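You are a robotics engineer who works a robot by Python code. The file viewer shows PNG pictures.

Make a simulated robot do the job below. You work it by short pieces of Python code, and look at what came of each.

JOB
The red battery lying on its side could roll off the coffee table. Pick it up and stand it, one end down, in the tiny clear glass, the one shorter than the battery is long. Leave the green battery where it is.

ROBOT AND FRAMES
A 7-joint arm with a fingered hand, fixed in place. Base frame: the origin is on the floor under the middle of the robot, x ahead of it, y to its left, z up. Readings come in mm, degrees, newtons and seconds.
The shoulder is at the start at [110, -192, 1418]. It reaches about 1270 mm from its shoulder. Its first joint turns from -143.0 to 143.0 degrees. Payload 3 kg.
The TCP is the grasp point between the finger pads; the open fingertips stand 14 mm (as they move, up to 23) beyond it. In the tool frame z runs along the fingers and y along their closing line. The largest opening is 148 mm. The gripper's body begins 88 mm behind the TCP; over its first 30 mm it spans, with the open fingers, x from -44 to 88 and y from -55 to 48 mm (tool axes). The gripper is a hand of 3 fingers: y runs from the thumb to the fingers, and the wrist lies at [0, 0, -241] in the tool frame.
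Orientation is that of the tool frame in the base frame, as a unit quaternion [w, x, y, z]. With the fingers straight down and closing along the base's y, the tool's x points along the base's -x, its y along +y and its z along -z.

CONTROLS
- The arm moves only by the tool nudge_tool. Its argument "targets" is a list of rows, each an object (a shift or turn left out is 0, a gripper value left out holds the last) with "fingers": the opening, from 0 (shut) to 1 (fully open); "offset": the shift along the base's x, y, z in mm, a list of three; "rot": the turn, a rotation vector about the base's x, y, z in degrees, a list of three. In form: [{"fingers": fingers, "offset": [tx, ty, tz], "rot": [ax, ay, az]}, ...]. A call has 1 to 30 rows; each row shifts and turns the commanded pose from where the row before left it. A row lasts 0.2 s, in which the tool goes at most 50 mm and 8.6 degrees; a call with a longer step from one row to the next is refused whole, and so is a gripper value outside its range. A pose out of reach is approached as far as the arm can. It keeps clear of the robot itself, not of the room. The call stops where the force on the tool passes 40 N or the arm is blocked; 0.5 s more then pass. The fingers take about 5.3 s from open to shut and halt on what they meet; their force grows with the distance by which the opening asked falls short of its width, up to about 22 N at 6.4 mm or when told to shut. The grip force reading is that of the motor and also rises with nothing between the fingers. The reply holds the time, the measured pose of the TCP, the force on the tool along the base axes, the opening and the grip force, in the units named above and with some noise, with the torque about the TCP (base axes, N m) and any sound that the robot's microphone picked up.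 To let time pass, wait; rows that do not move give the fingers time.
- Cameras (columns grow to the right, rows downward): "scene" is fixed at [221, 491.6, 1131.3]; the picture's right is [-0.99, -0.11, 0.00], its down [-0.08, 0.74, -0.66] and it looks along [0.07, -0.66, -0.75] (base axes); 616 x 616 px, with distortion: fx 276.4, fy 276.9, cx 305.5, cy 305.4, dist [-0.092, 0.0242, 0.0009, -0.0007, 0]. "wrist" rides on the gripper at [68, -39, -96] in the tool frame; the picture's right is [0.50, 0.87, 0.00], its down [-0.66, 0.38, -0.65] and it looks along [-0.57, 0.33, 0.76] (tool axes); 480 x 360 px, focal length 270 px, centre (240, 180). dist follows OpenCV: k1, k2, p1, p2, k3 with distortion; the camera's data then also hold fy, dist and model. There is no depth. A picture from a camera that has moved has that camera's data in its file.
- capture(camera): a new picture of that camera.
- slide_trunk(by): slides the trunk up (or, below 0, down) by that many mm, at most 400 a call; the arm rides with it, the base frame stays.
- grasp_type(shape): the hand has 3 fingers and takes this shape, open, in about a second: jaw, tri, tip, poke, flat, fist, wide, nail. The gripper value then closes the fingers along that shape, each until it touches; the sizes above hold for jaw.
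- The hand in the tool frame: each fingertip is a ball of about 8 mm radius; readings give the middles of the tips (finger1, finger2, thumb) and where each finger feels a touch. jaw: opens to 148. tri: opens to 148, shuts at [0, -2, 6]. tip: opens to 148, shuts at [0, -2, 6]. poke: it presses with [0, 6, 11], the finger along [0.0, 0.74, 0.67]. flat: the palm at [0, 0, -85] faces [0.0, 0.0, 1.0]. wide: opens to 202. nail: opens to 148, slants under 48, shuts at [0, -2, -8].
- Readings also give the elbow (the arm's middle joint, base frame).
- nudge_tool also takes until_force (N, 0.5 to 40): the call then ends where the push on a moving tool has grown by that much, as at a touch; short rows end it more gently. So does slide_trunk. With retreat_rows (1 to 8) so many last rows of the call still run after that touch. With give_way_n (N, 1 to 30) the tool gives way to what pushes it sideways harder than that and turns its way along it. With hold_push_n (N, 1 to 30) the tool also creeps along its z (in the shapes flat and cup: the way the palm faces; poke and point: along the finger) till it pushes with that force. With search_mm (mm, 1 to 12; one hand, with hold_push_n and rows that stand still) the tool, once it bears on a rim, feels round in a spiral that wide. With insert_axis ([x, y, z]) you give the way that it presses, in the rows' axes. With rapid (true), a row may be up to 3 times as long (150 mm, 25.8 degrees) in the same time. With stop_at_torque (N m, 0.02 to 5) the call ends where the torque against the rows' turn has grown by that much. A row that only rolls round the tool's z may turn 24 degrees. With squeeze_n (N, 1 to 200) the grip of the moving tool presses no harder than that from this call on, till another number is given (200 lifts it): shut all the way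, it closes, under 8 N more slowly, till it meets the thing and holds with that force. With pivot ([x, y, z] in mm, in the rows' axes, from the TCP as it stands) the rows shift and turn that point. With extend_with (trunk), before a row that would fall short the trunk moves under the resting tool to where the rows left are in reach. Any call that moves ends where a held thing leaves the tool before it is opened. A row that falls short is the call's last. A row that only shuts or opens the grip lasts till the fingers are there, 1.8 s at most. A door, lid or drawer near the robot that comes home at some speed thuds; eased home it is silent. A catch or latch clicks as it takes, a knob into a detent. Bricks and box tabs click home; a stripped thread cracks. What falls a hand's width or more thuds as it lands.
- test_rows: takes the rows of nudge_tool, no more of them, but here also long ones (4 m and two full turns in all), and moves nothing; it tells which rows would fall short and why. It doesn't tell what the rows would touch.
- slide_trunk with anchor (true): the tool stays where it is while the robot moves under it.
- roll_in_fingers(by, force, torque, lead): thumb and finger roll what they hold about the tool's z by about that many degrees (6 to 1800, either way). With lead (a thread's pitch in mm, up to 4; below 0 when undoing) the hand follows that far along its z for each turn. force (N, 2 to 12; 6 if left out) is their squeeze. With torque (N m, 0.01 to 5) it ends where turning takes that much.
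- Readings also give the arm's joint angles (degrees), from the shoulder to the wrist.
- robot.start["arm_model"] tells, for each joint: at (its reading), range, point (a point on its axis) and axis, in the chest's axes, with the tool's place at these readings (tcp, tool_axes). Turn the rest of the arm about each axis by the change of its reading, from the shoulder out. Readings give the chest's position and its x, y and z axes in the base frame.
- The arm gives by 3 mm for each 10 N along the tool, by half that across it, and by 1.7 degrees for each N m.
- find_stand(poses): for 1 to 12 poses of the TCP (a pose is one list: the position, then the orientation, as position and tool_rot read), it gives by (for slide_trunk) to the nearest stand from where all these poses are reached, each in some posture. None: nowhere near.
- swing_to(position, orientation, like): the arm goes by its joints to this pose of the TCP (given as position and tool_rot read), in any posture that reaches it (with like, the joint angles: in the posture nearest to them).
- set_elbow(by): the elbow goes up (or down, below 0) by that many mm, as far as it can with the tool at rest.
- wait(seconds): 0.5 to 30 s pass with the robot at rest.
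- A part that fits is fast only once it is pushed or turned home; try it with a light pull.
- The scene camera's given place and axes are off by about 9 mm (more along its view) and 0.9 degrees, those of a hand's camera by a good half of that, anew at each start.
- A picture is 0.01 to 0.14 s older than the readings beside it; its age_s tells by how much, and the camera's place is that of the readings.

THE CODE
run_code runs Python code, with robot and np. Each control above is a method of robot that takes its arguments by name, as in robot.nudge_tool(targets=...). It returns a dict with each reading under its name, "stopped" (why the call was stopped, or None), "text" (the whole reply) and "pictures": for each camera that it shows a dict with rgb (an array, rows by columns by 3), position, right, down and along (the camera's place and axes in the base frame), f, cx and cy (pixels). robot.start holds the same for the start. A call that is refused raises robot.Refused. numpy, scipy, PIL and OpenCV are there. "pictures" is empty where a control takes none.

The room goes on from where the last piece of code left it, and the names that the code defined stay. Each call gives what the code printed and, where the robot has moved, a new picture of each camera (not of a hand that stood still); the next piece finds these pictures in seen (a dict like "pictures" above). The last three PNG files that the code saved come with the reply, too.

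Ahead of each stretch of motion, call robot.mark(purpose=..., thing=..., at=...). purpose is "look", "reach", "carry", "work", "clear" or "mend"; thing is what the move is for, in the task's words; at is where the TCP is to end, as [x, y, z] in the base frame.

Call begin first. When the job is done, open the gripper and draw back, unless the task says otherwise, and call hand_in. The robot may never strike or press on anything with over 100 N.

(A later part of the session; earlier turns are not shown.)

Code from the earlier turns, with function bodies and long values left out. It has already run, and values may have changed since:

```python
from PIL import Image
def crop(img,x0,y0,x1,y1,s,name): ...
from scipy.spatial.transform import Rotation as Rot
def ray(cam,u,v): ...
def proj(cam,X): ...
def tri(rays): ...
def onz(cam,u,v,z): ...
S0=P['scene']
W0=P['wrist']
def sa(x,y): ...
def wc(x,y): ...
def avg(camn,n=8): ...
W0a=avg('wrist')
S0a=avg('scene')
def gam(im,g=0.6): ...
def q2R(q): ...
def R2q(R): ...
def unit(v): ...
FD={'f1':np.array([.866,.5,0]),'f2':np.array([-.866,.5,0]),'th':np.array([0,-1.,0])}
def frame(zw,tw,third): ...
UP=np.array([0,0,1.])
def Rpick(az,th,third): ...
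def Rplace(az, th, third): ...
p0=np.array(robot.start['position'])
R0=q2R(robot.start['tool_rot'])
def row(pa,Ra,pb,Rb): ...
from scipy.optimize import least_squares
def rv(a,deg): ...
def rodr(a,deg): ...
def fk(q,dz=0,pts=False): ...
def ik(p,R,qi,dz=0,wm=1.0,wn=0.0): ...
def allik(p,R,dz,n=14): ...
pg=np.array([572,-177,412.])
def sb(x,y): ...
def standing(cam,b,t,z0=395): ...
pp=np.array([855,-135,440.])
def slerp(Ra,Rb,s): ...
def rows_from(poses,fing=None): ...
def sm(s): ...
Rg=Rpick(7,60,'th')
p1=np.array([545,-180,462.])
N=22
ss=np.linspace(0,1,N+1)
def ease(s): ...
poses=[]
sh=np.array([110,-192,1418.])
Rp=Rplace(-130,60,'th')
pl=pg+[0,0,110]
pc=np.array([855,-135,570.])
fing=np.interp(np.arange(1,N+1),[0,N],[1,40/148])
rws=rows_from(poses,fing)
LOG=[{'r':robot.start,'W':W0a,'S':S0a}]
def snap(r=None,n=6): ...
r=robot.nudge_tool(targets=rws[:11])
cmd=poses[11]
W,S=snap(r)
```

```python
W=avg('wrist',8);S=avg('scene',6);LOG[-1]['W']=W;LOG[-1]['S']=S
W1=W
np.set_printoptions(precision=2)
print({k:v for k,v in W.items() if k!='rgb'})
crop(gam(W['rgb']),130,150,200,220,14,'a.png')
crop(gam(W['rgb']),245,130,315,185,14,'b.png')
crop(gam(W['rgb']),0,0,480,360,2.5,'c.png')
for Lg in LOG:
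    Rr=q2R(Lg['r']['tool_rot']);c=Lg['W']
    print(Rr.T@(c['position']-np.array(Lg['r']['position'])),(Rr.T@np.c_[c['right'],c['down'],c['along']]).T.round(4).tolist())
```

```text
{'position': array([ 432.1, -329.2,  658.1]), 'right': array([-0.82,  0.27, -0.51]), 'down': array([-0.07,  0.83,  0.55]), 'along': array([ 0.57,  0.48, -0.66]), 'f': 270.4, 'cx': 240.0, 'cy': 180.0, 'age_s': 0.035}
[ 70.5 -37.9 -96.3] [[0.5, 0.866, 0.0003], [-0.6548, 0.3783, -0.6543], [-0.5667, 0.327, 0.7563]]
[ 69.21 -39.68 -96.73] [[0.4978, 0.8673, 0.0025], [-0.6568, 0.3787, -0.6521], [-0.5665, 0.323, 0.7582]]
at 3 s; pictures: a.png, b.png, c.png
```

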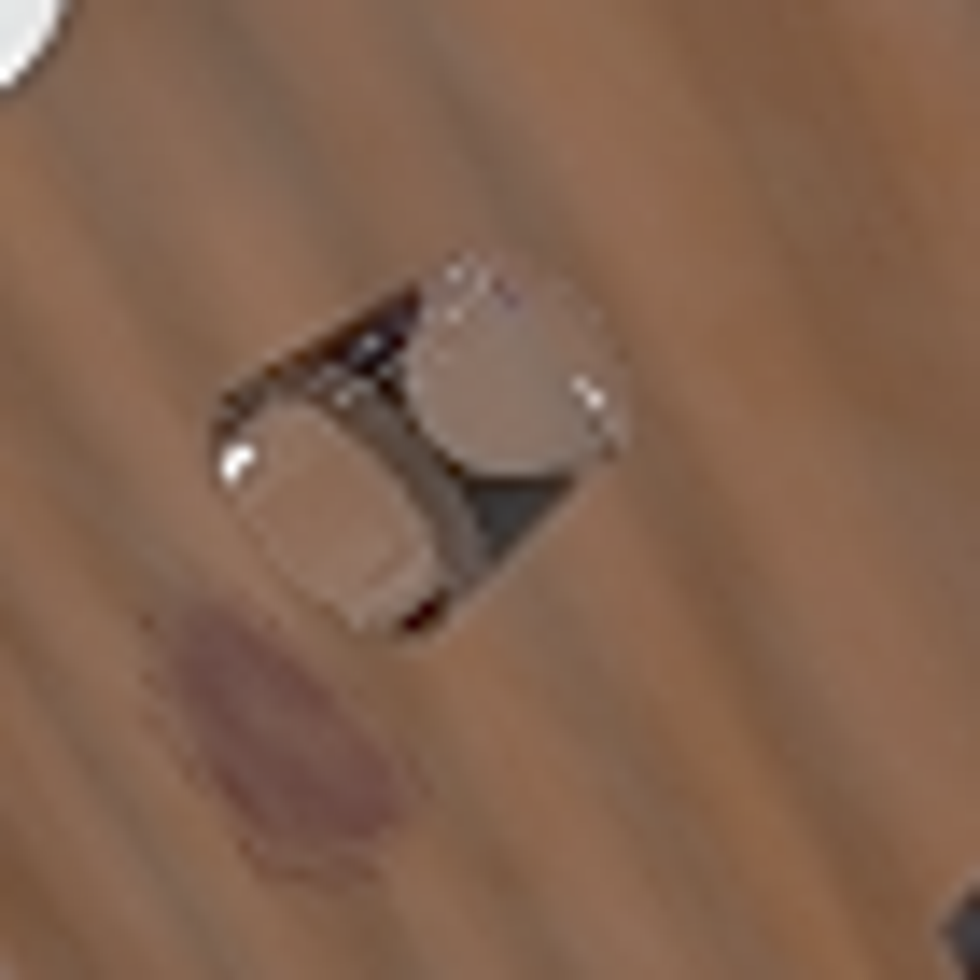

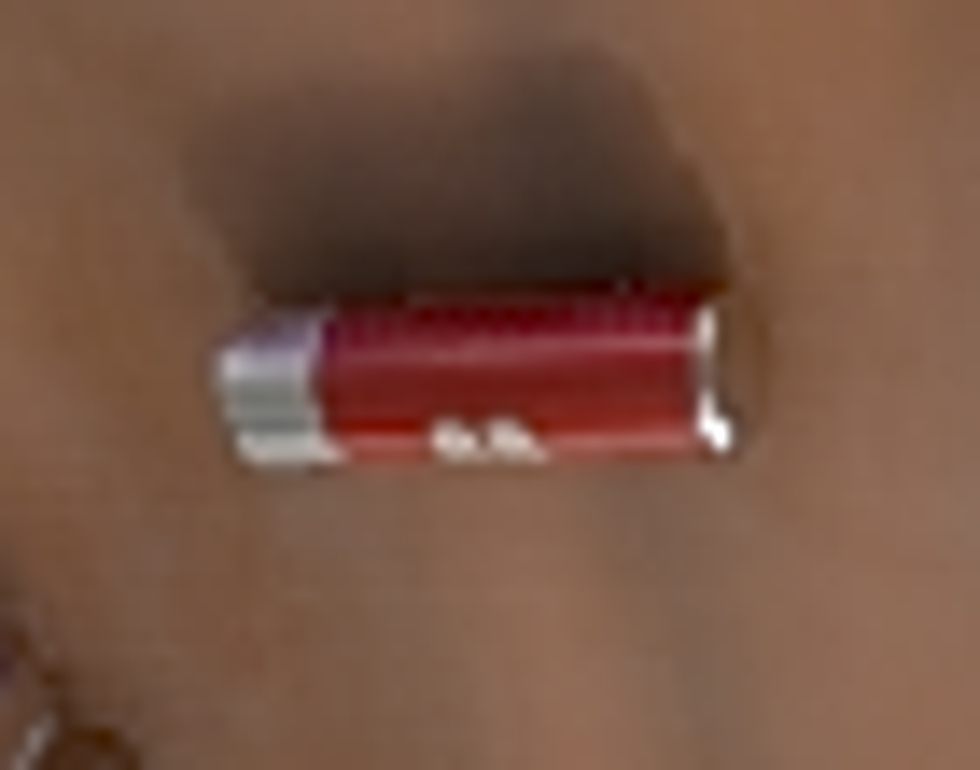

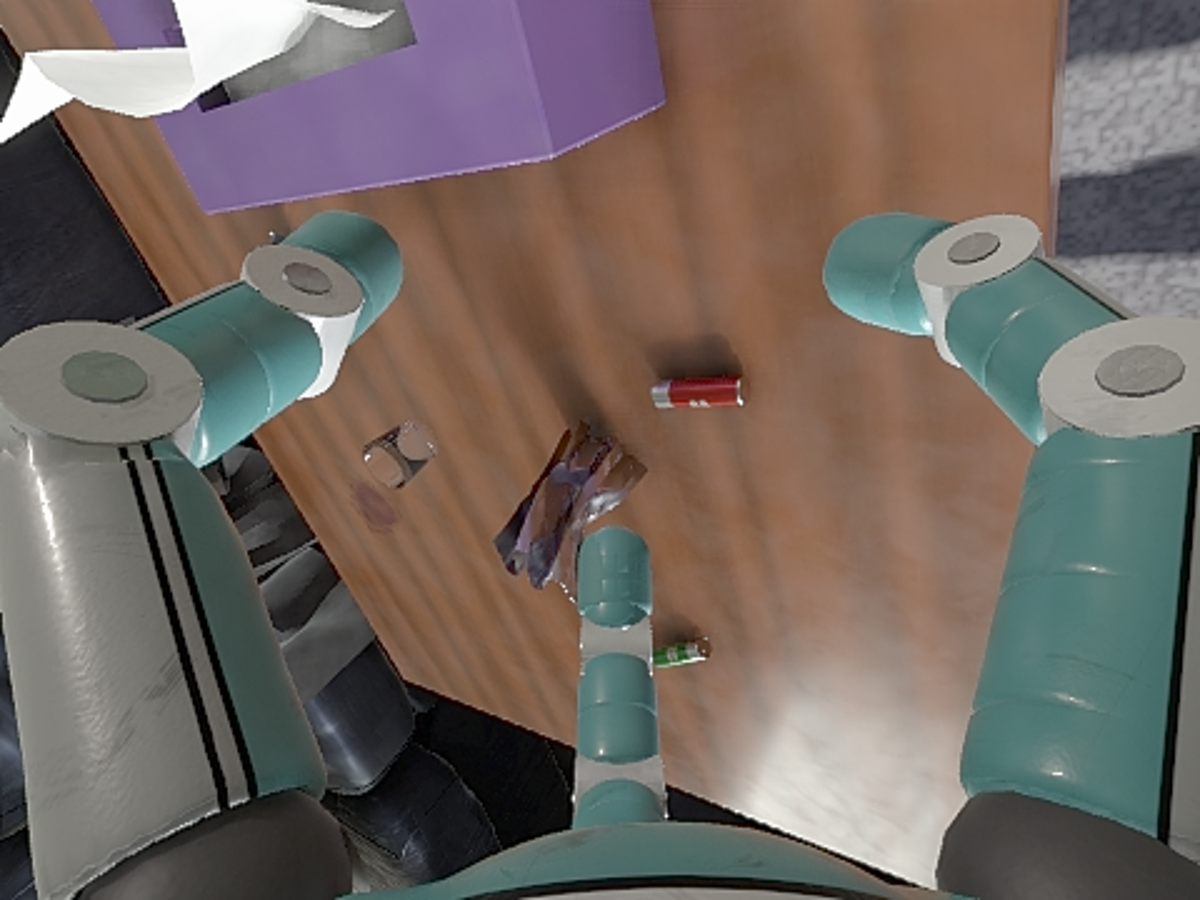

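```python
from PIL import ImageDraw
def tiles(cam,pts,name,h=10,s=14,ncol=4,g=0.6):
    im=Image.fromarray(gam(cam['rgb'],g).astype('uint8')); n=len(pts); w=2*h*s
    out=Image.new('RGB',(ncol*w,((n+ncol-1)//ncol)*w))
    for i,(k,(u,v)) in enumerate(pts.items()):
        x0=int(round(u))-h;y0=int(round(v))-h
        t=im.crop((x0,y0,x0+2*h,y0+2*h)).resize((w,w),Image.BICUBIC);d=ImageDraw.Draw(t)
        x=(u-x0+.5)*s;y=(v-y0+.5)*s
        d.ellipse([x-3,y-3,x+3,y+3],outline=(0,255,0));d.text((3,3),f'{k} {u:.1f},{v:.1f}',fill=(255,255,0))
        out.paste(t,((i%ncol)*w,(i//ncol)*w))
    out.save(name)
f25=lambda x,y:(x/2.5-.5,y/2.5-.5)
F0={'bt':wc(359,184),'bb':wc(369,35),'bf':wc(68,569),'tip':f25(323,670),'tc':f25(746,790),'s1':wc(169,220),'s2':f25(381,566)}
F1={'bt':f25(552,158),'bb':f25(665,102),'bf':f25(207,213),'tc':f25(404,679),'s1':f25(416,43),'s2':f25(203,112)}
tiles(W0a,F0,'a.png');tiles(W1,F1,'b.png')
FS={'bt':sa(802,155),'bb':sa(814,253),'bf':sa(479,126),'tip':sb(247,590),'tc':(26,383.5)}
tiles(S0a,FS,'c.png')
for k in F1: print(k,tri([ray(W0a,*F0[k]),ray(W1,*F1[k])]))
```

```text
bt (array([ 561.35, -309.58,  486.86]), [np.float64(1.9748936105430899), np.float64(1.9748936105431167)])
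bb (array([ 567.76, -308.81,  400.07]), [np.float64(2.4002260461727802), np.float64(2.4002260461726723)])
bf (array([ 777.24, -318.43,  479.6 ]), [np.float64(0.38579494325694175), np.float64(0.38579494325708136)])
tc (array([1045.57,  211.84,  401.93]), [np.float64(5.628267989374403), np.float64(5.6282679893743515)])
s1 (array([ 603.27, -349.1 ,  482.  ]), [np.float64(1.6618510370186037), np.float64(1.6618510370187394)])
s2 (array([ 729.05, -353.8 ,  486.29]), [np.float64(1.4371825142805943), np.float64(1.437182514280598)])
at 3 s; pictures: a.png, b.png, c.png
```

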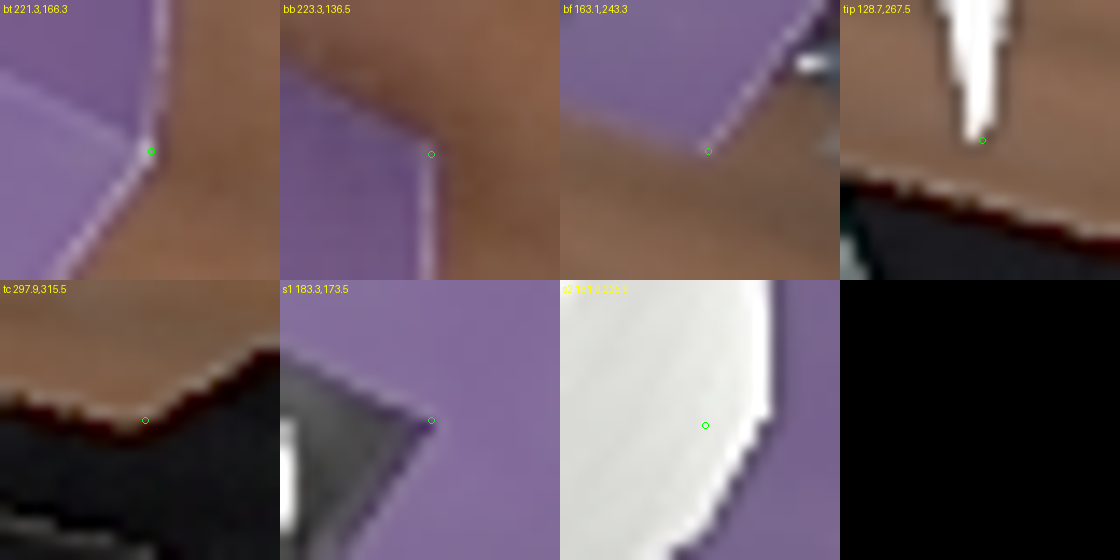

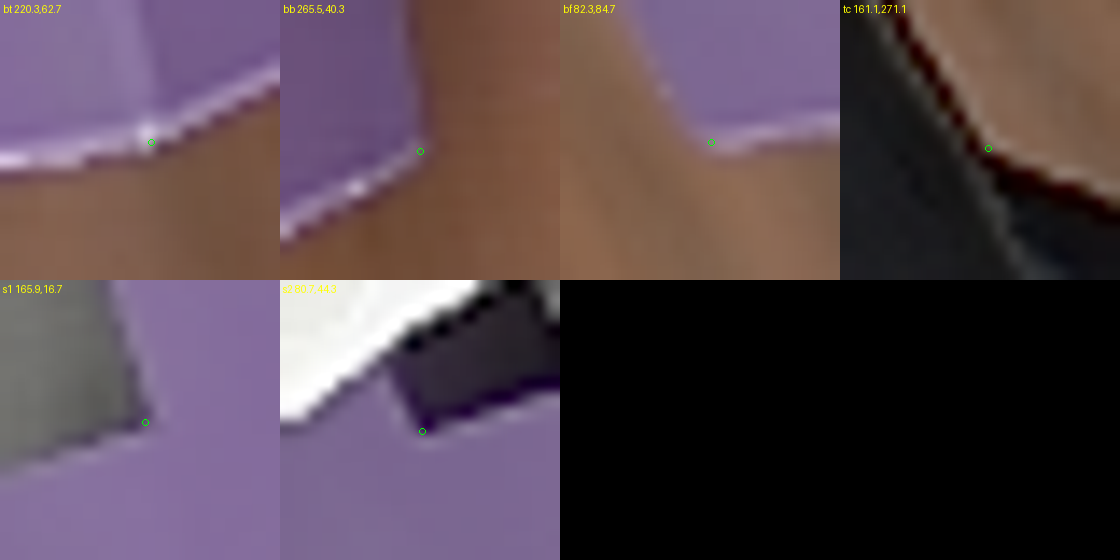

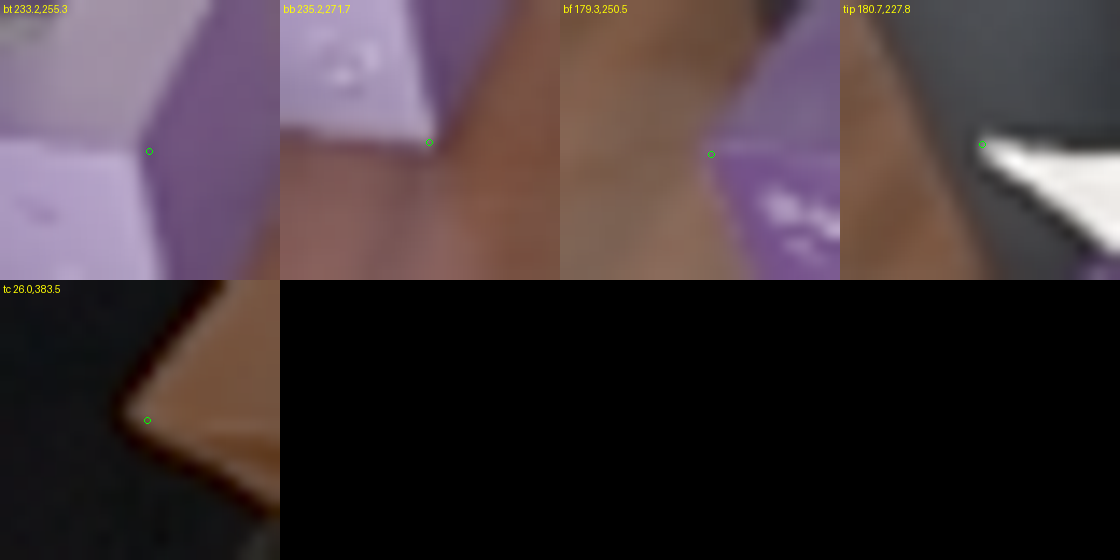

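```python
F0={'bt':(221.4,166.3),'bb':(223.5,135.6),'bf':(162.8,243.9),'tip':(128.2,267.8),'tc':(297.0,316.3),'s1':(183.8,173.5)}
F1={'bt':(220.3,62.5),'bb':(266.0,40.4),'bf':(81.7,85.6),'tc':(161.1,271.2),'s1':(166.4,16.9)}
FS={'bt':(232.3,255.1),'bb':(235.7,271.9),'bf':(178.8,249.7),'tip':(180.3,227.8),'tc':(24.1,383.0)}
a0=np.radians(-30); rad=np.array([np.cos(a0),np.sin(a0),0])
CN_p=78.4*rad+[0,0,-96.2]; al=unit(-0.6543*rad+[0,0,0.7563]); ri=np.array([.5,.8660254,0]); CN_R=np.c_[ri,np.cross(al,ri),al]
def orth(M): U,_,V=np.linalg.svd(M); return U@V
def toolpose(c):
    Rc=orth(np.c_[c['right'],c['down'],c['along']]); Rt=Rc@CN_R.T; return c['position']-Rt@CN_p,Rt
def toolcam(x):
    Rc=CN_R@Rot.from_rotvec(x[3:6],degrees=True).as_matrix()
    return {'position':CN_p+CN_R@x[:3],'right':Rc[:,0],'down':Rc[:,1],'along':Rc[:,2],'f':270.4,'cx':239.5,'cy':179.5}
def wcam(c,x):
    p,Rt=toolpose(c);t=toolcam(x);o=dict(t);o['position']=p+Rt@t['position']
    for k in('right','down','along'):o[k]=Rt@t[k]
    o['rgb']=c['rgb'];return o
def scam(c,x):
    R=orth(np.c_[c['right'],c['down'],c['along']]);o=dict(c);o['position']=c['position']+R@x[:3];R=R@Rot.from_rotvec(x[3:6],degrees=True).as_matrix()
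    o['right'],o['down'],o['along']=R.T;return o
from scipy.ndimage import map_coordinates
def tipcontour(c,tip,x,span=100):
    t=toolcam(x);im=c['rgb']; teal=(im[...,1]+im[...,2])/2-im[...,0]
    u0=proj(t,tip)[0];ub=proj(t,np.array(tip)-[0,0,10])[0];a=np.arctan2(*(u0-ub)[::-1])
    rp=8*270/((np.array(tip)-t['position'])@t['along']);pts=[]
    for da in np.radians(np.linspace(-span,span,21)):
        d=np.array([np.cos(a+da),np.sin(a+da)]);s=np.arange(0,rp*2.2,.25);xy=u0+s[:,None]*d
        v=map_coordinates(teal,[xy[:,1],xy[:,0]],order=1,mode='nearest')
        k=np.where((v[:-1]>0)&(v[1:]<=0))[0]
        if len(k) and k[0]>8 and k[0]+9<len(v) and v[k[0]+8]<-12 and v[k[0]-8]>10:
            k=k[0];h=(v[k+8]+v[k-8])/2;kk=k-8+np.argmax(v[k-8:k+9]<h);pts.append((xy[kk]+xy[kk-1])/2)
    return np.array(pts)
def tipsat(r): return [FD['f1']*r+[0,0,6],FD['f2']*r+[0,0,6],FD['th']*r+[0,0,6]]
xw=np.zeros(6);xw[0]=-4
CT=[]
for c,rr in ((W0a,82),(W1,55)):
    im=Image.fromarray(gam(c['rgb']).astype('uint8')).resize((1200,900),Image.BICUBIC);d=ImageDraw.Draw(im)
    for i,tp in enumerate(tipsat(rr)):
        pts=tipcontour(c,tp,xw);CT.append((tp,pts));print(len(pts))
        for u,v in pts: d.ellipse([(u+.5)*2.5-1.5,(v+.5)*2.5-1.5,(u+.5)*2.5+1.5,(v+.5)*2.5+1.5],fill=(255,255,0))
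    im.save('a.png' if rr==82 else 'b.png')
print(robot.test_rows(targets=[{'offset':[0,0,0]}])['text'],toolpose(W1)[0],toolpose(W0a)[0],cmd[0])
```

```text
0
21
0
14
21
19
every row is in reach
fingertips at the last pose, as now bent (base frame): [[460.0, -284.0, 546.0], [522.0, -223.0, 567.0], [535.0, -310.0, 593.0]] [ 503.48 -272.37  573.99] [ 415.71 -363.32  684.1 ] [ 503.65 -272.3   573.  ]
at 3 s; pictures: scene, wrist, a.png, b.png
```

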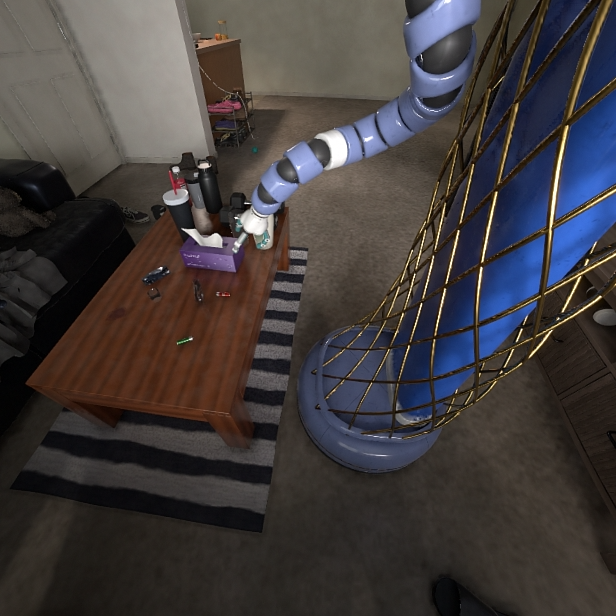

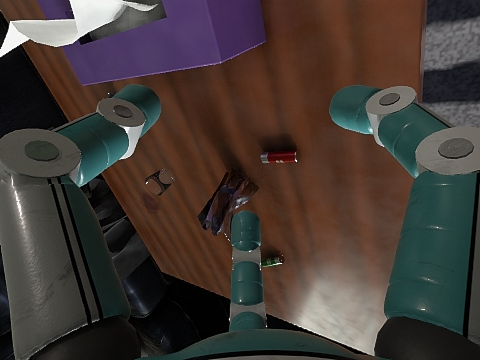

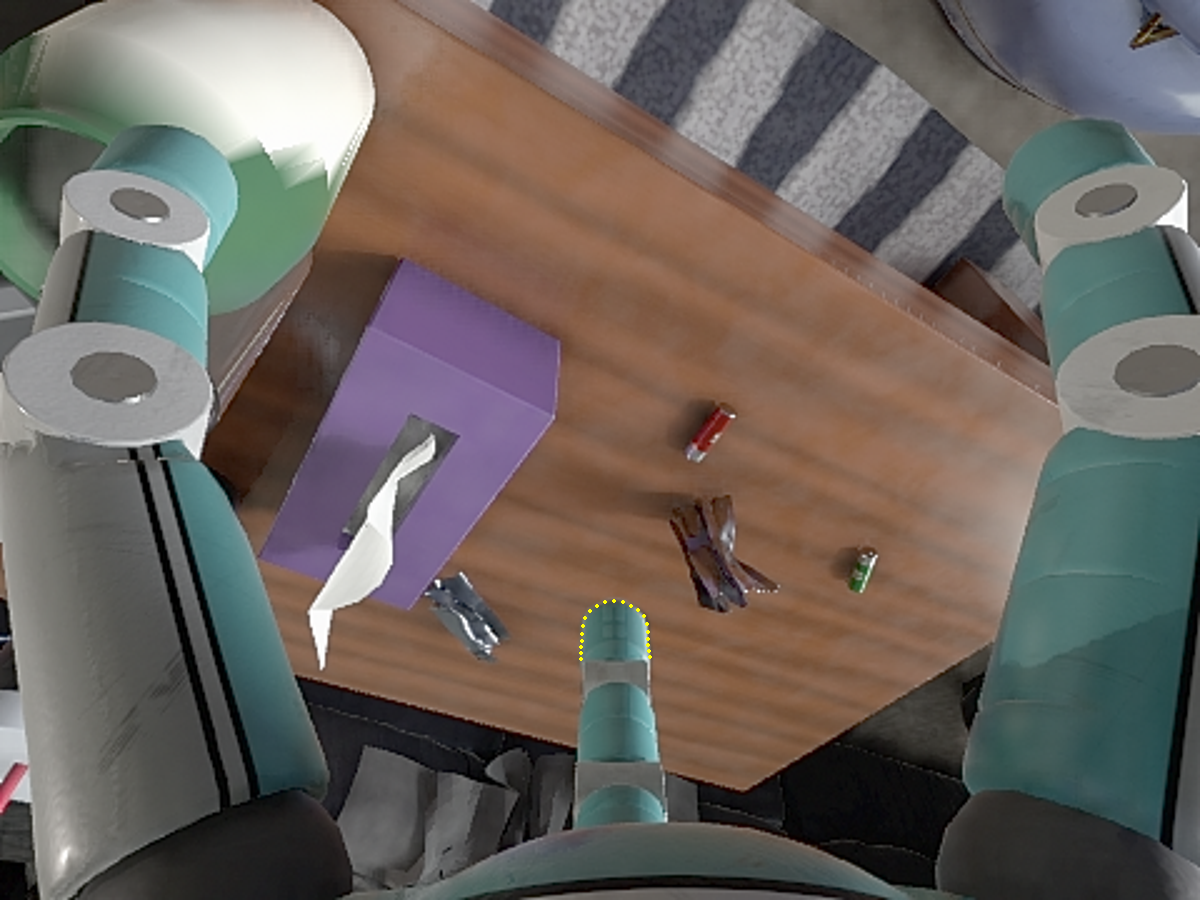

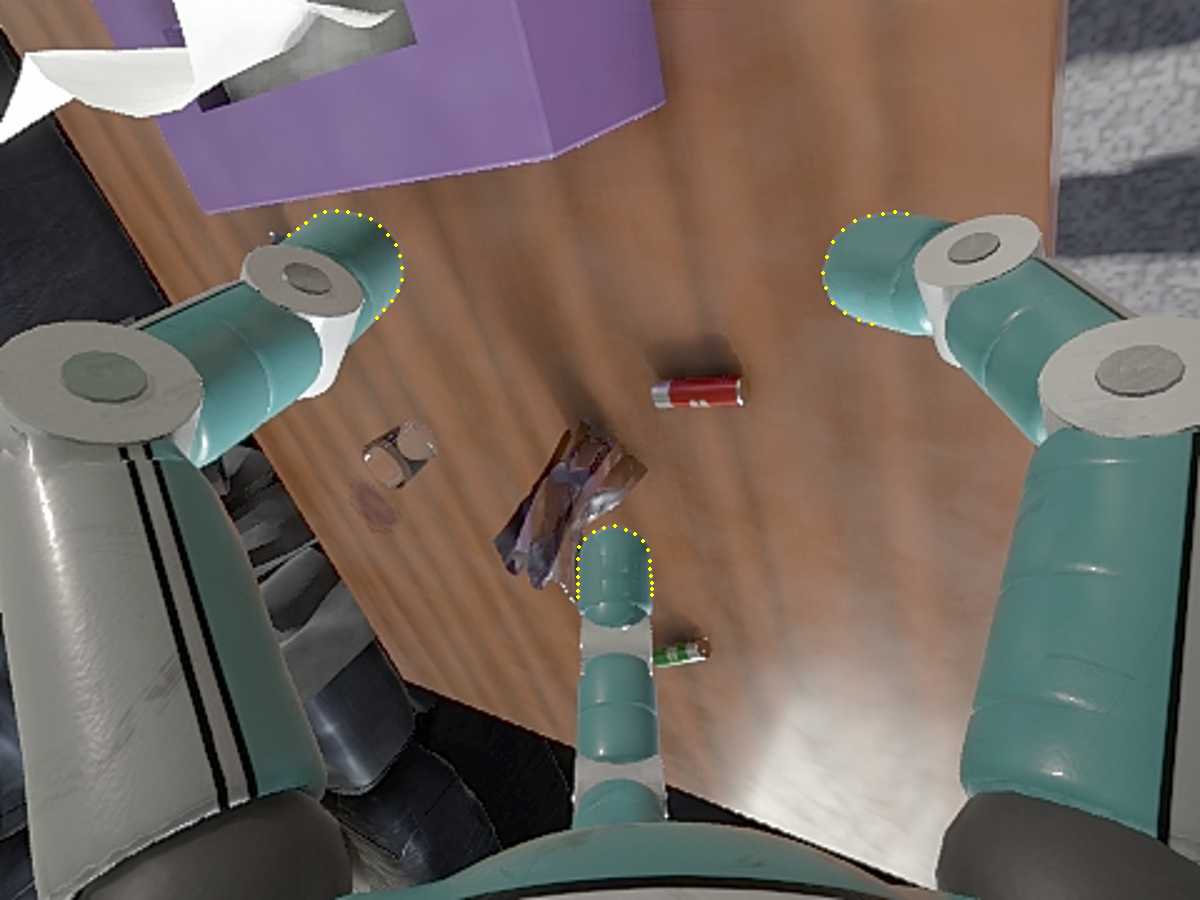

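```python
def segdist(o,d,a,b):
    # distance between ray and segment a-b
    u=b-a;M=np.eye(3)-np.outer(d,d);A=M@(a-o);U=M@u;s=np.clip(-(A@U)/(U@U),0,1);return np.linalg.norm(A+s*U)
CT2=[(np.array([-71,41,6.]),CT[1][1],1.0)]
CT2+=[(tp,CT[3+i][1],0.5) for i,tp in enumerate(tipsat(52.7))]
CT2+=[(np.array([0,-82,6.]),np.array([f25(*p) for p in [(130,129),(160,124),(195,133),(222,155),(238,190),(235,215)]]),1.0),
      (np.array([71,41,6.]),np.array([f25(*p) for p in [(1118,124),(1085,119),(1048,128),(1018,150),(1003,185),(1006,212)]]),1.0)]
OBS=[(W0a,F0),(W1,F1)]
def solve(verbose=True):
    names=sorted({k for c,F in OBS for k in F}); X0={}
    for k in list(names):
        rr=[ray(c,*F[k]) for c,F in OBS if k in F]+([ray(S0a,*FS[k])] if k in FS else [])
        if len(rr)<2: names.remove(k);continue
        X0[k]=tri(rr)[0]
    def res(v,pr=False):
        xw,xs,rho,zt=v[:6],v[6:12],v[12],v[13];X=dict(zip(names,v[14:].reshape(-1,3)));out=[]
        out+=list(xw/[3,3,3,.4,.4,.4])+list(xs/[6,6,9,.7,.7,.7])+[(rho-8)/.5]
        t=toolcam(xw)
        for tp,pts,w in CT2:
            e=np.array([segdist(*ray(t,*p),tp,tp-[0,0,15])-rho for p in pts]);out+=list(e/0.4*w*np.sqrt(3/len(e)))
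            if pr:print('tip',tp,e.round(1))
        for c,F in OBS:
            cc=wcam(c,xw)
            for k in F:
                if k in X:
                    e=proj(cc,X[k])[0]-F[k];out+=list(e/0.5)
                    if pr:print(k,e)
        cc=scam(S0a,xs)
        for k in FS:
            if k in X:
                e=proj(cc,X[k])[0]-FS[k];out+=list(e/0.6)
                if pr:print('S',k,e)
        out+=[(X['bb'][2]-zt)/1,(X['tc'][2]-zt)/2,(X['bt'][2]-X['bf'][2])/1.5]
        if pr:print(X)
        return np.array(out)
    s=least_squares(res,np.r_[np.zeros(12),8,398,np.array([X0[k] for k in names]).ravel()])
    res(s.x,verbose);sd=np.sqrt(np.diag(np.linalg.inv(s.jac.T@s.jac)))
    print(s.x[:14],sd[:14]);return s.x[:6],s.x[6:12],s.x[13]
xw,xs,zt=solve()
t=toolcam(xw)
for nm,a,b in [('mid0',(115,378),(1160,372)),('dist0',(140,204),(1105,200)),('mid1',(104,378),(1140,370)),('dist1',(307,278),(973,247))]:
    o1,d1=ray(t,*f25(*a));o2,d2=ray(t,*f25(*b));M=np.eye(3)-2*np.outer(ri,ri)
    print(nm,[ (o1+d1*(h-o1[0])/d1[0]).round(1) for h in (9,11)],[ (M@o2+M@d2*(h-(M@o2)[0])/(M@d2)[0]).round(1) for h in (9,11)])
for p in [(0,380),(204,380),(100,322),(100,443),(243,265),(364,290)]:
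    o1,d1=ray(t,*f25(*p));print(p,(o1+d1*(10-o1[0])/d1[0]).round(1))
```

```text
tip [-71.  41.   6.] [ 0.1  0.1  0.1 -0.1 -0.2 -0.1 -0.2 -0.5 -0.9 -0.8 -0.9 -0.7 -0.6 -0.1  0.4  0.6  0.6  0.4  0.5  0.5  0.6]
tip [45.64 26.35  6.  ] [-2.7 -1.4 -0.1  0.9  0.9  0.9  0.6  0.6  0.4  0.2 -0.1 -0.3 -0.   0.1]
tip [-45.64  26.35   6.  ] [-0.   0.   0.1  0.2  0.2  0.4  0.8  0.5  0.2  0.1  0.1 -0.2 -0.   0.2  0.  -0.1 -0.1 -0.  -0.  -0.1 -0.2]
tip [  0.  -52.7   6. ] [ 2.   1.6  1.4  1.4  1.1  0.8  0.5  0.4  0.2 -0.1 -0.4 -0.4 -0.7 -0.8 -0.8 -0.9 -1.2 -1.7 -2.1]
tip [  0. -82.   6.] [-0.1 -0.1  0.1  0.3  0.5  0.5]
tip [71. 41.  6.] [ 0.1 -0.3 -0.2  0.1  0.1  0.3]
bt [-0.37  0.59]
bb [-0.12  0.66]
bf [ 0.39 -0.15]
tip [-0.01  0.02]
tc [ 0.03 -0.26]
s1 [-0.06  0.56]
bt [ 0.38 -0.05]
bb [ 0.27 -0.1 ]
bf [-0.26 -0.13]
tc [ 0.05 -0.15]
s1 [ 0.26 -0.17]
S bt [ 0.06 -0.06]
S bb [ 0.42 -0.33]
S bf [-0.17  0.28]
S tip [0.05 0.08]
S tc [-0.16  0.04]
{'bb': array([ 577.17, -305.99,  390.93]), 'bf': array([ 800.83, -316.77,  475.05]), 'bt': array([ 576.8 , -306.05,  475.14]), 's1': array([ 614.78, -348.93,  477.38]), 'tc': array([1096.18,  251.11,  392.97]), 'tip': array([ 790.87, -365.06,  545.68])}
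[ -3.14   3.15  -5.5   -0.34  -0.1    0.35   4.04   0.29  -7.51  -0.34   0.49  -0.1    8.87 391.33] [0.35 0.48 0.44 0.1  0.1  0.13 5.34 5.37 7.55 0.27 0.3  0.23 0.18 2.82]
mid0 [array([  9. , -65.4, -46.2]), array([ 11. , -64.6, -48.2])] [array([  9. , -65.9, -46.8]), array([ 11. , -65. , -48.6])]
dist0 [array([  9. , -77.3, -15.8]), array([ 11. , -76.1, -18.8])] [array([  9. , -76.7, -15.9]), array([ 11. , -75.4, -18.7])]
mid1 [array([  9. , -66.1, -46.8]), array([ 11. , -65.3, -48.7])] [array([  9. , -64.8, -45.6]), array([ 11. , -63.9, -47.4])]
dist1 [array([  9. , -56. , -15.6]), array([ 11. , -55.6, -18.6])] [array([  9. , -61.6, -13.1]), array([ 11. , -60.8, -16. ])]
(0, 380) [ 10.  -71.9 -52.3]
(204, 380) [ 10.  -58.4 -43. ]
(100, 322) [ 10.  -69.7 -40.4]
(100, 443) [ 10.  -62.2 -55.5]
(243, 265) [ 10.  -62.9 -20.4]
(364, 290) [ 10.  -48.7 -13.9]
at 3 s; pictures: none, as the robot has not moved
```

```python
C0=wcam(W0a,xw);C1=wcam(W1,xw);CS=scam(S0a,xs)
z1=lambda x,y,x0,y0,s:(x0+x/s-.5,y0+y/s-.5)
print('neg end',tri([ray(C0,*z1(510,190,240,145,10)),ray(C1,*z1(728,372,245,130,14)),ray(CS,*z1(948,345,135,260,10))]))
print('pos end',tri([ray(C0,*z1(378,370,240,145,10)),ray(C1,*z1(255,390,245,130,14)),ray(CS,*z1(815,340,135,260,10))]))
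print('rim',tri([ray(C1,*z1(335,512,130,150,14)),ray(CS,*z1(178,325,135,260,10))]))
print('base',tri([ray(C1,*z1(522,355,130,150,14)),ray(CS,*z1(218,380,135,260,10))]))
def circ(c,n,r,k=48):
    n=unit(n);a=unit(np.cross(n,[.3,.1,.9] if abs(n[2])<.9 else [1,0,0]));b=np.cross(n,a);t=np.linspace(0,2*np.pi,k)
    return np.array(c)+r*(np.outer(np.cos(t),a)+np.outer(np.sin(t),b))
def over(cam,curves,name,pad=15,size=900,g=0.6):
    uv=[proj(cam,c) for c in curves];A=np.vstack(uv);x0,y0=np.floor(A.min(0)-pad).astype(int);x1,y1=np.ceil(A.max(0)+pad).astype(int)
    s=max(1,int(size/max(x1-x0,y1-y0)))
    im=Image.fromarray(gam(cam['rgb'],g).astype('uint8')).crop((x0,y0,x1,y1)).resize(((x1-x0)*s,(y1-y0)*s),Image.BICUBIC);d=ImageDraw.Draw(im)
    for p in uv:
        for u,v in (p-[x0,y0]+.5)*s: d.ellipse([u-1,v-1,u+1,v+1],fill=(0,255,0))
    im.save(name);print(name,x0,y0,s)
```

```text
neg end (array([ 565.14, -174.72,  397.64]), [np.float64(0.6888707503588778), np.float64(0.4037068439427471), np.float64(0.2894269385878908)])
pos end (array([ 614.05, -170.96,  397.72]), [np.float64(1.675276729827661), np.float64(0.5698898308634146), np.float64(1.7114454518079694)])
rim (array([ 836.75, -125.27,  429.92]), [np.float64(0.2968001556161091), np.float64(0.2968001556164422)])
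base (array([ 835.11, -127.78,  396.75]), [np.float64(0.9057151463292743), np.float64(0.9057151463292277)])
at 3 s; pictures: none, as the robot has not moved
```

```python
BN=np.array([565.1,-174.7,398.]);BP=np.array([614,-171,398.]);G=np.array([836.3,-126,391.3])
over(C1,[circ(BN,BP-BN,7.15),circ(BP,BP-BN,7.15)],'a.png')
over(C1,[circ(G,UP,15.5),circ(G+[0,0,6],UP,14),circ(G+[0,0,38.5],UP,19.5)],'b.png',pad=8)
over(CS,[circ(G,UP,15.5),circ(G+[0,0,38.5],UP,19.5)],'c.png',pad=8)
```

```text
a.png 244 135 12
b.png 137 159 19
c.png 138 280 29
at 3 s; pictures: a.png, b.png, c.png
```

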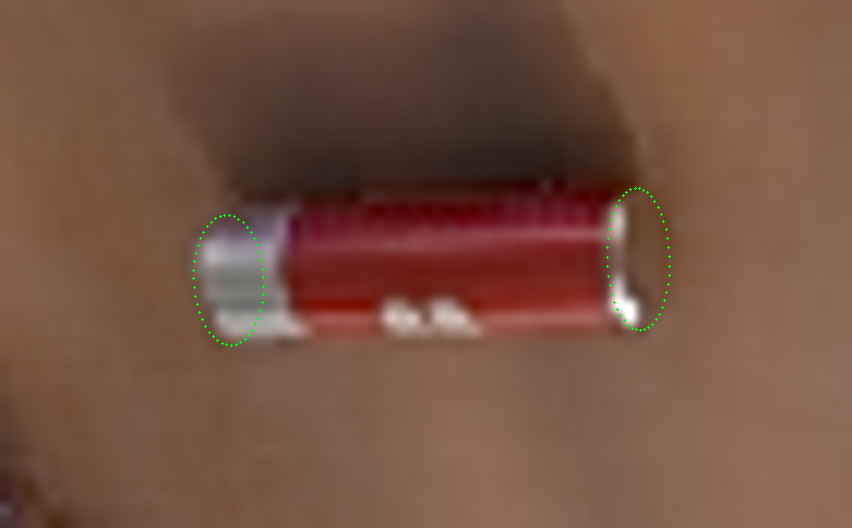

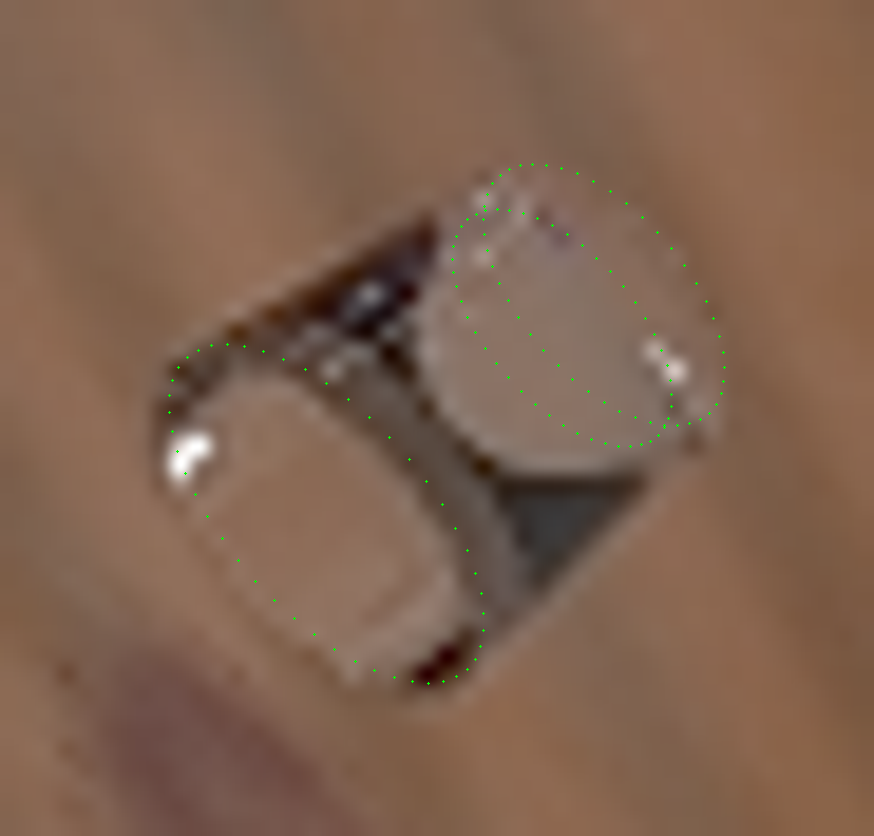

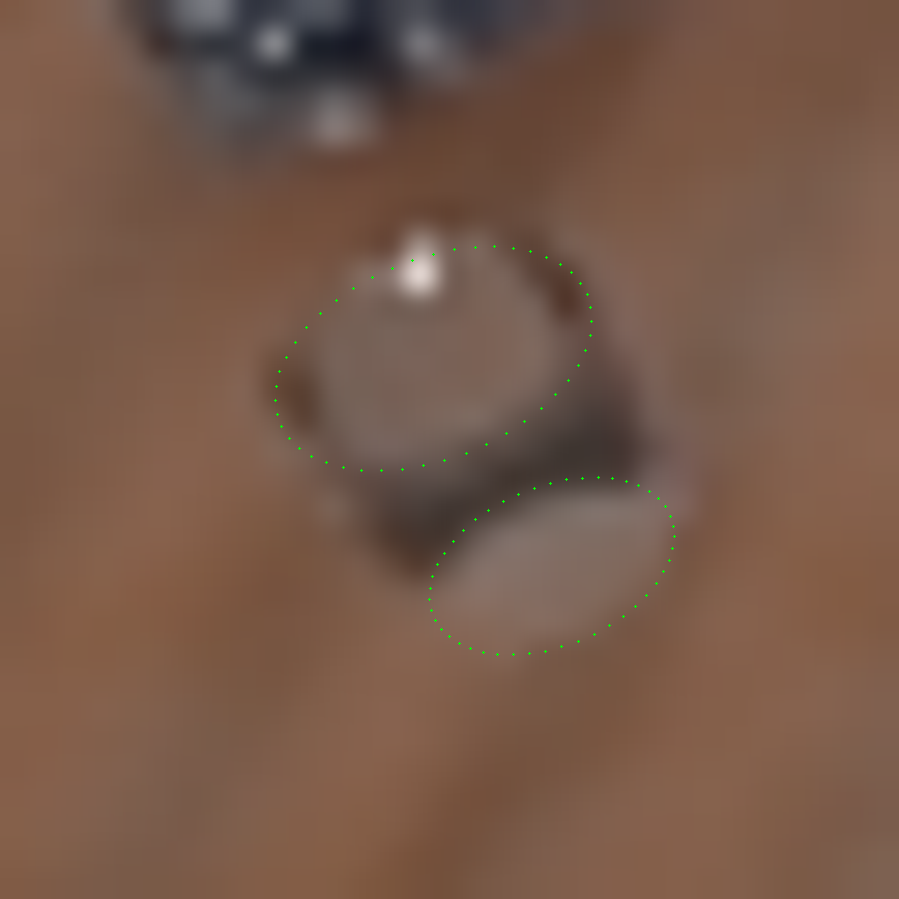

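```python
Rg=Rpick(4.5,60,'th')
a=unit(BP-BN); pin=BN+7*a; pin[2]=400.3
pg=pin-Rg@np.array([0,8.75,6]); p1=pg+[-14,-1,38]; print(pg,p1)
n=12
poses=[(cmd[0]+(p1-cmd[0])*ease(s),slerp(cmd[1],Rg,ease(s))) for s in np.linspace(0,1,n+1)]
rws=rows_from(poses,np.interp(np.arange(1,n+1),[0,n-1],[fing[10],38/148]))
tt=robot.test_rows(targets=rws+[row(p1,Rg,pg,Rg)])['text'];print(tt)
if tt.startswith('every'):
    robot.mark(purpose='reach',thing='red battery',at=[float(x) for x in pg])
    r=robot.nudge_tool(targets=rws);print(r['text']);cmd=poses[-1]
```

```text
[ 571.26 -174.24  410.88] [ 557.26 -175.24  448.88]
every row is in reach
fingertips at the last pose, as now bent (base frame): [[566.0, -218.0, 386.0], [559.0, -128.0, 386.0], [602.0, -170.0, 455.0]]
t: 6.2
position: [558.0, -175.1, 449.4]
tool_rot: [-0.368, 0.635, -0.589, 0.338]
force: [-0.2, -0.1, -0.3]
wrist_torque: [-0.01, -0.02, 0.01]
opening: 38.1
grip_force: 0.1
shape: jaw
fingertips: [[23.3, 13.6, 6.3], [-22.7, 12.5, 5.3], [0.2, -27.1, 5.5]]
joint angles: [-49.9, -8.1, 10.6, 18.7, -68.7, -10.9, -64.0]
elbow: [144.3, -319.6, 753.3]
joints allow a turn about the tool's z of: [240.0, -120.0]
trunk travel left (down, up): [-536.0, 354.0]
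chest position: [0.7, -2.0, 1334.4]
chest axes: [[1.0, 0.0, -0.0004], [0.0, 1.0, 0.0016], [0.0004, -0.0016, 1.0]]
at 6 s; pictures: scene, wrist
```

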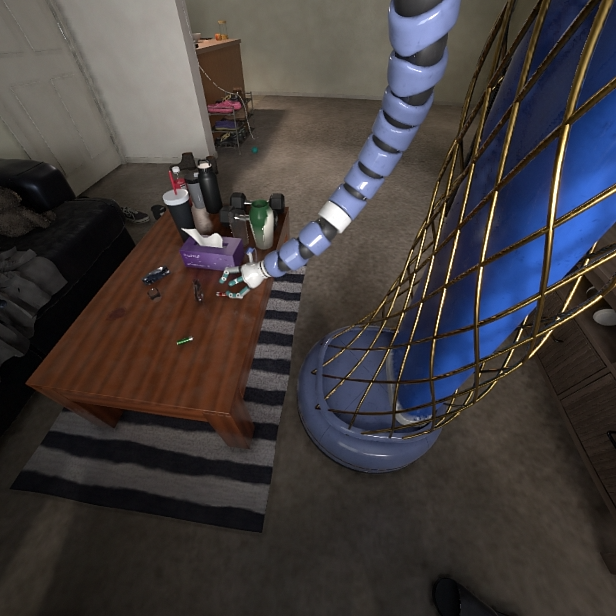

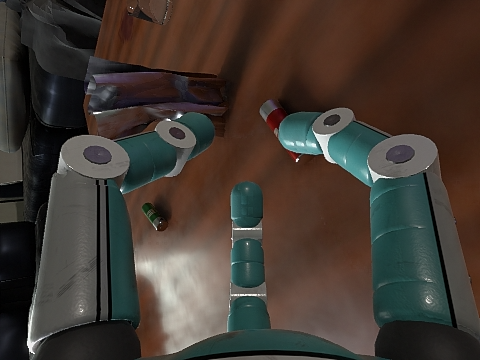

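```python
W2,S2=snap(r,8)
print(toolpose(W2),cmd)
C2=wcam(W2,xw)
over(C2,[circ(BN,BP-BN,7.15),circ(BP,BP-BN,7.15)],'a.png')
crop(gam(W2['rgb']),0,0,480,360,2.5,'b.png')
over(C2,[circ(G,UP,15.5),circ(G+[0,0,38.5],UP,19.5)],'c.png',pad=8)
```

```text
(array([ 556.2 , -174.19,  449.  ]), array([[ 0.07, -0.5 ,  0.86],
       [-1.  , -0.03,  0.07],
       [-0.01, -0.87, -0.5 ]])) (array([ 557.26, -175.24,  448.88]), array([[ 0.08, -0.5 ,  0.86],
       [-1.  , -0.04,  0.07],
       [ 0.  , -0.87, -0.5 ]]))
a.png 239 81 9
c.png 116 -36 13
at 6 s; pictures: a.png, b.png, c.png
```

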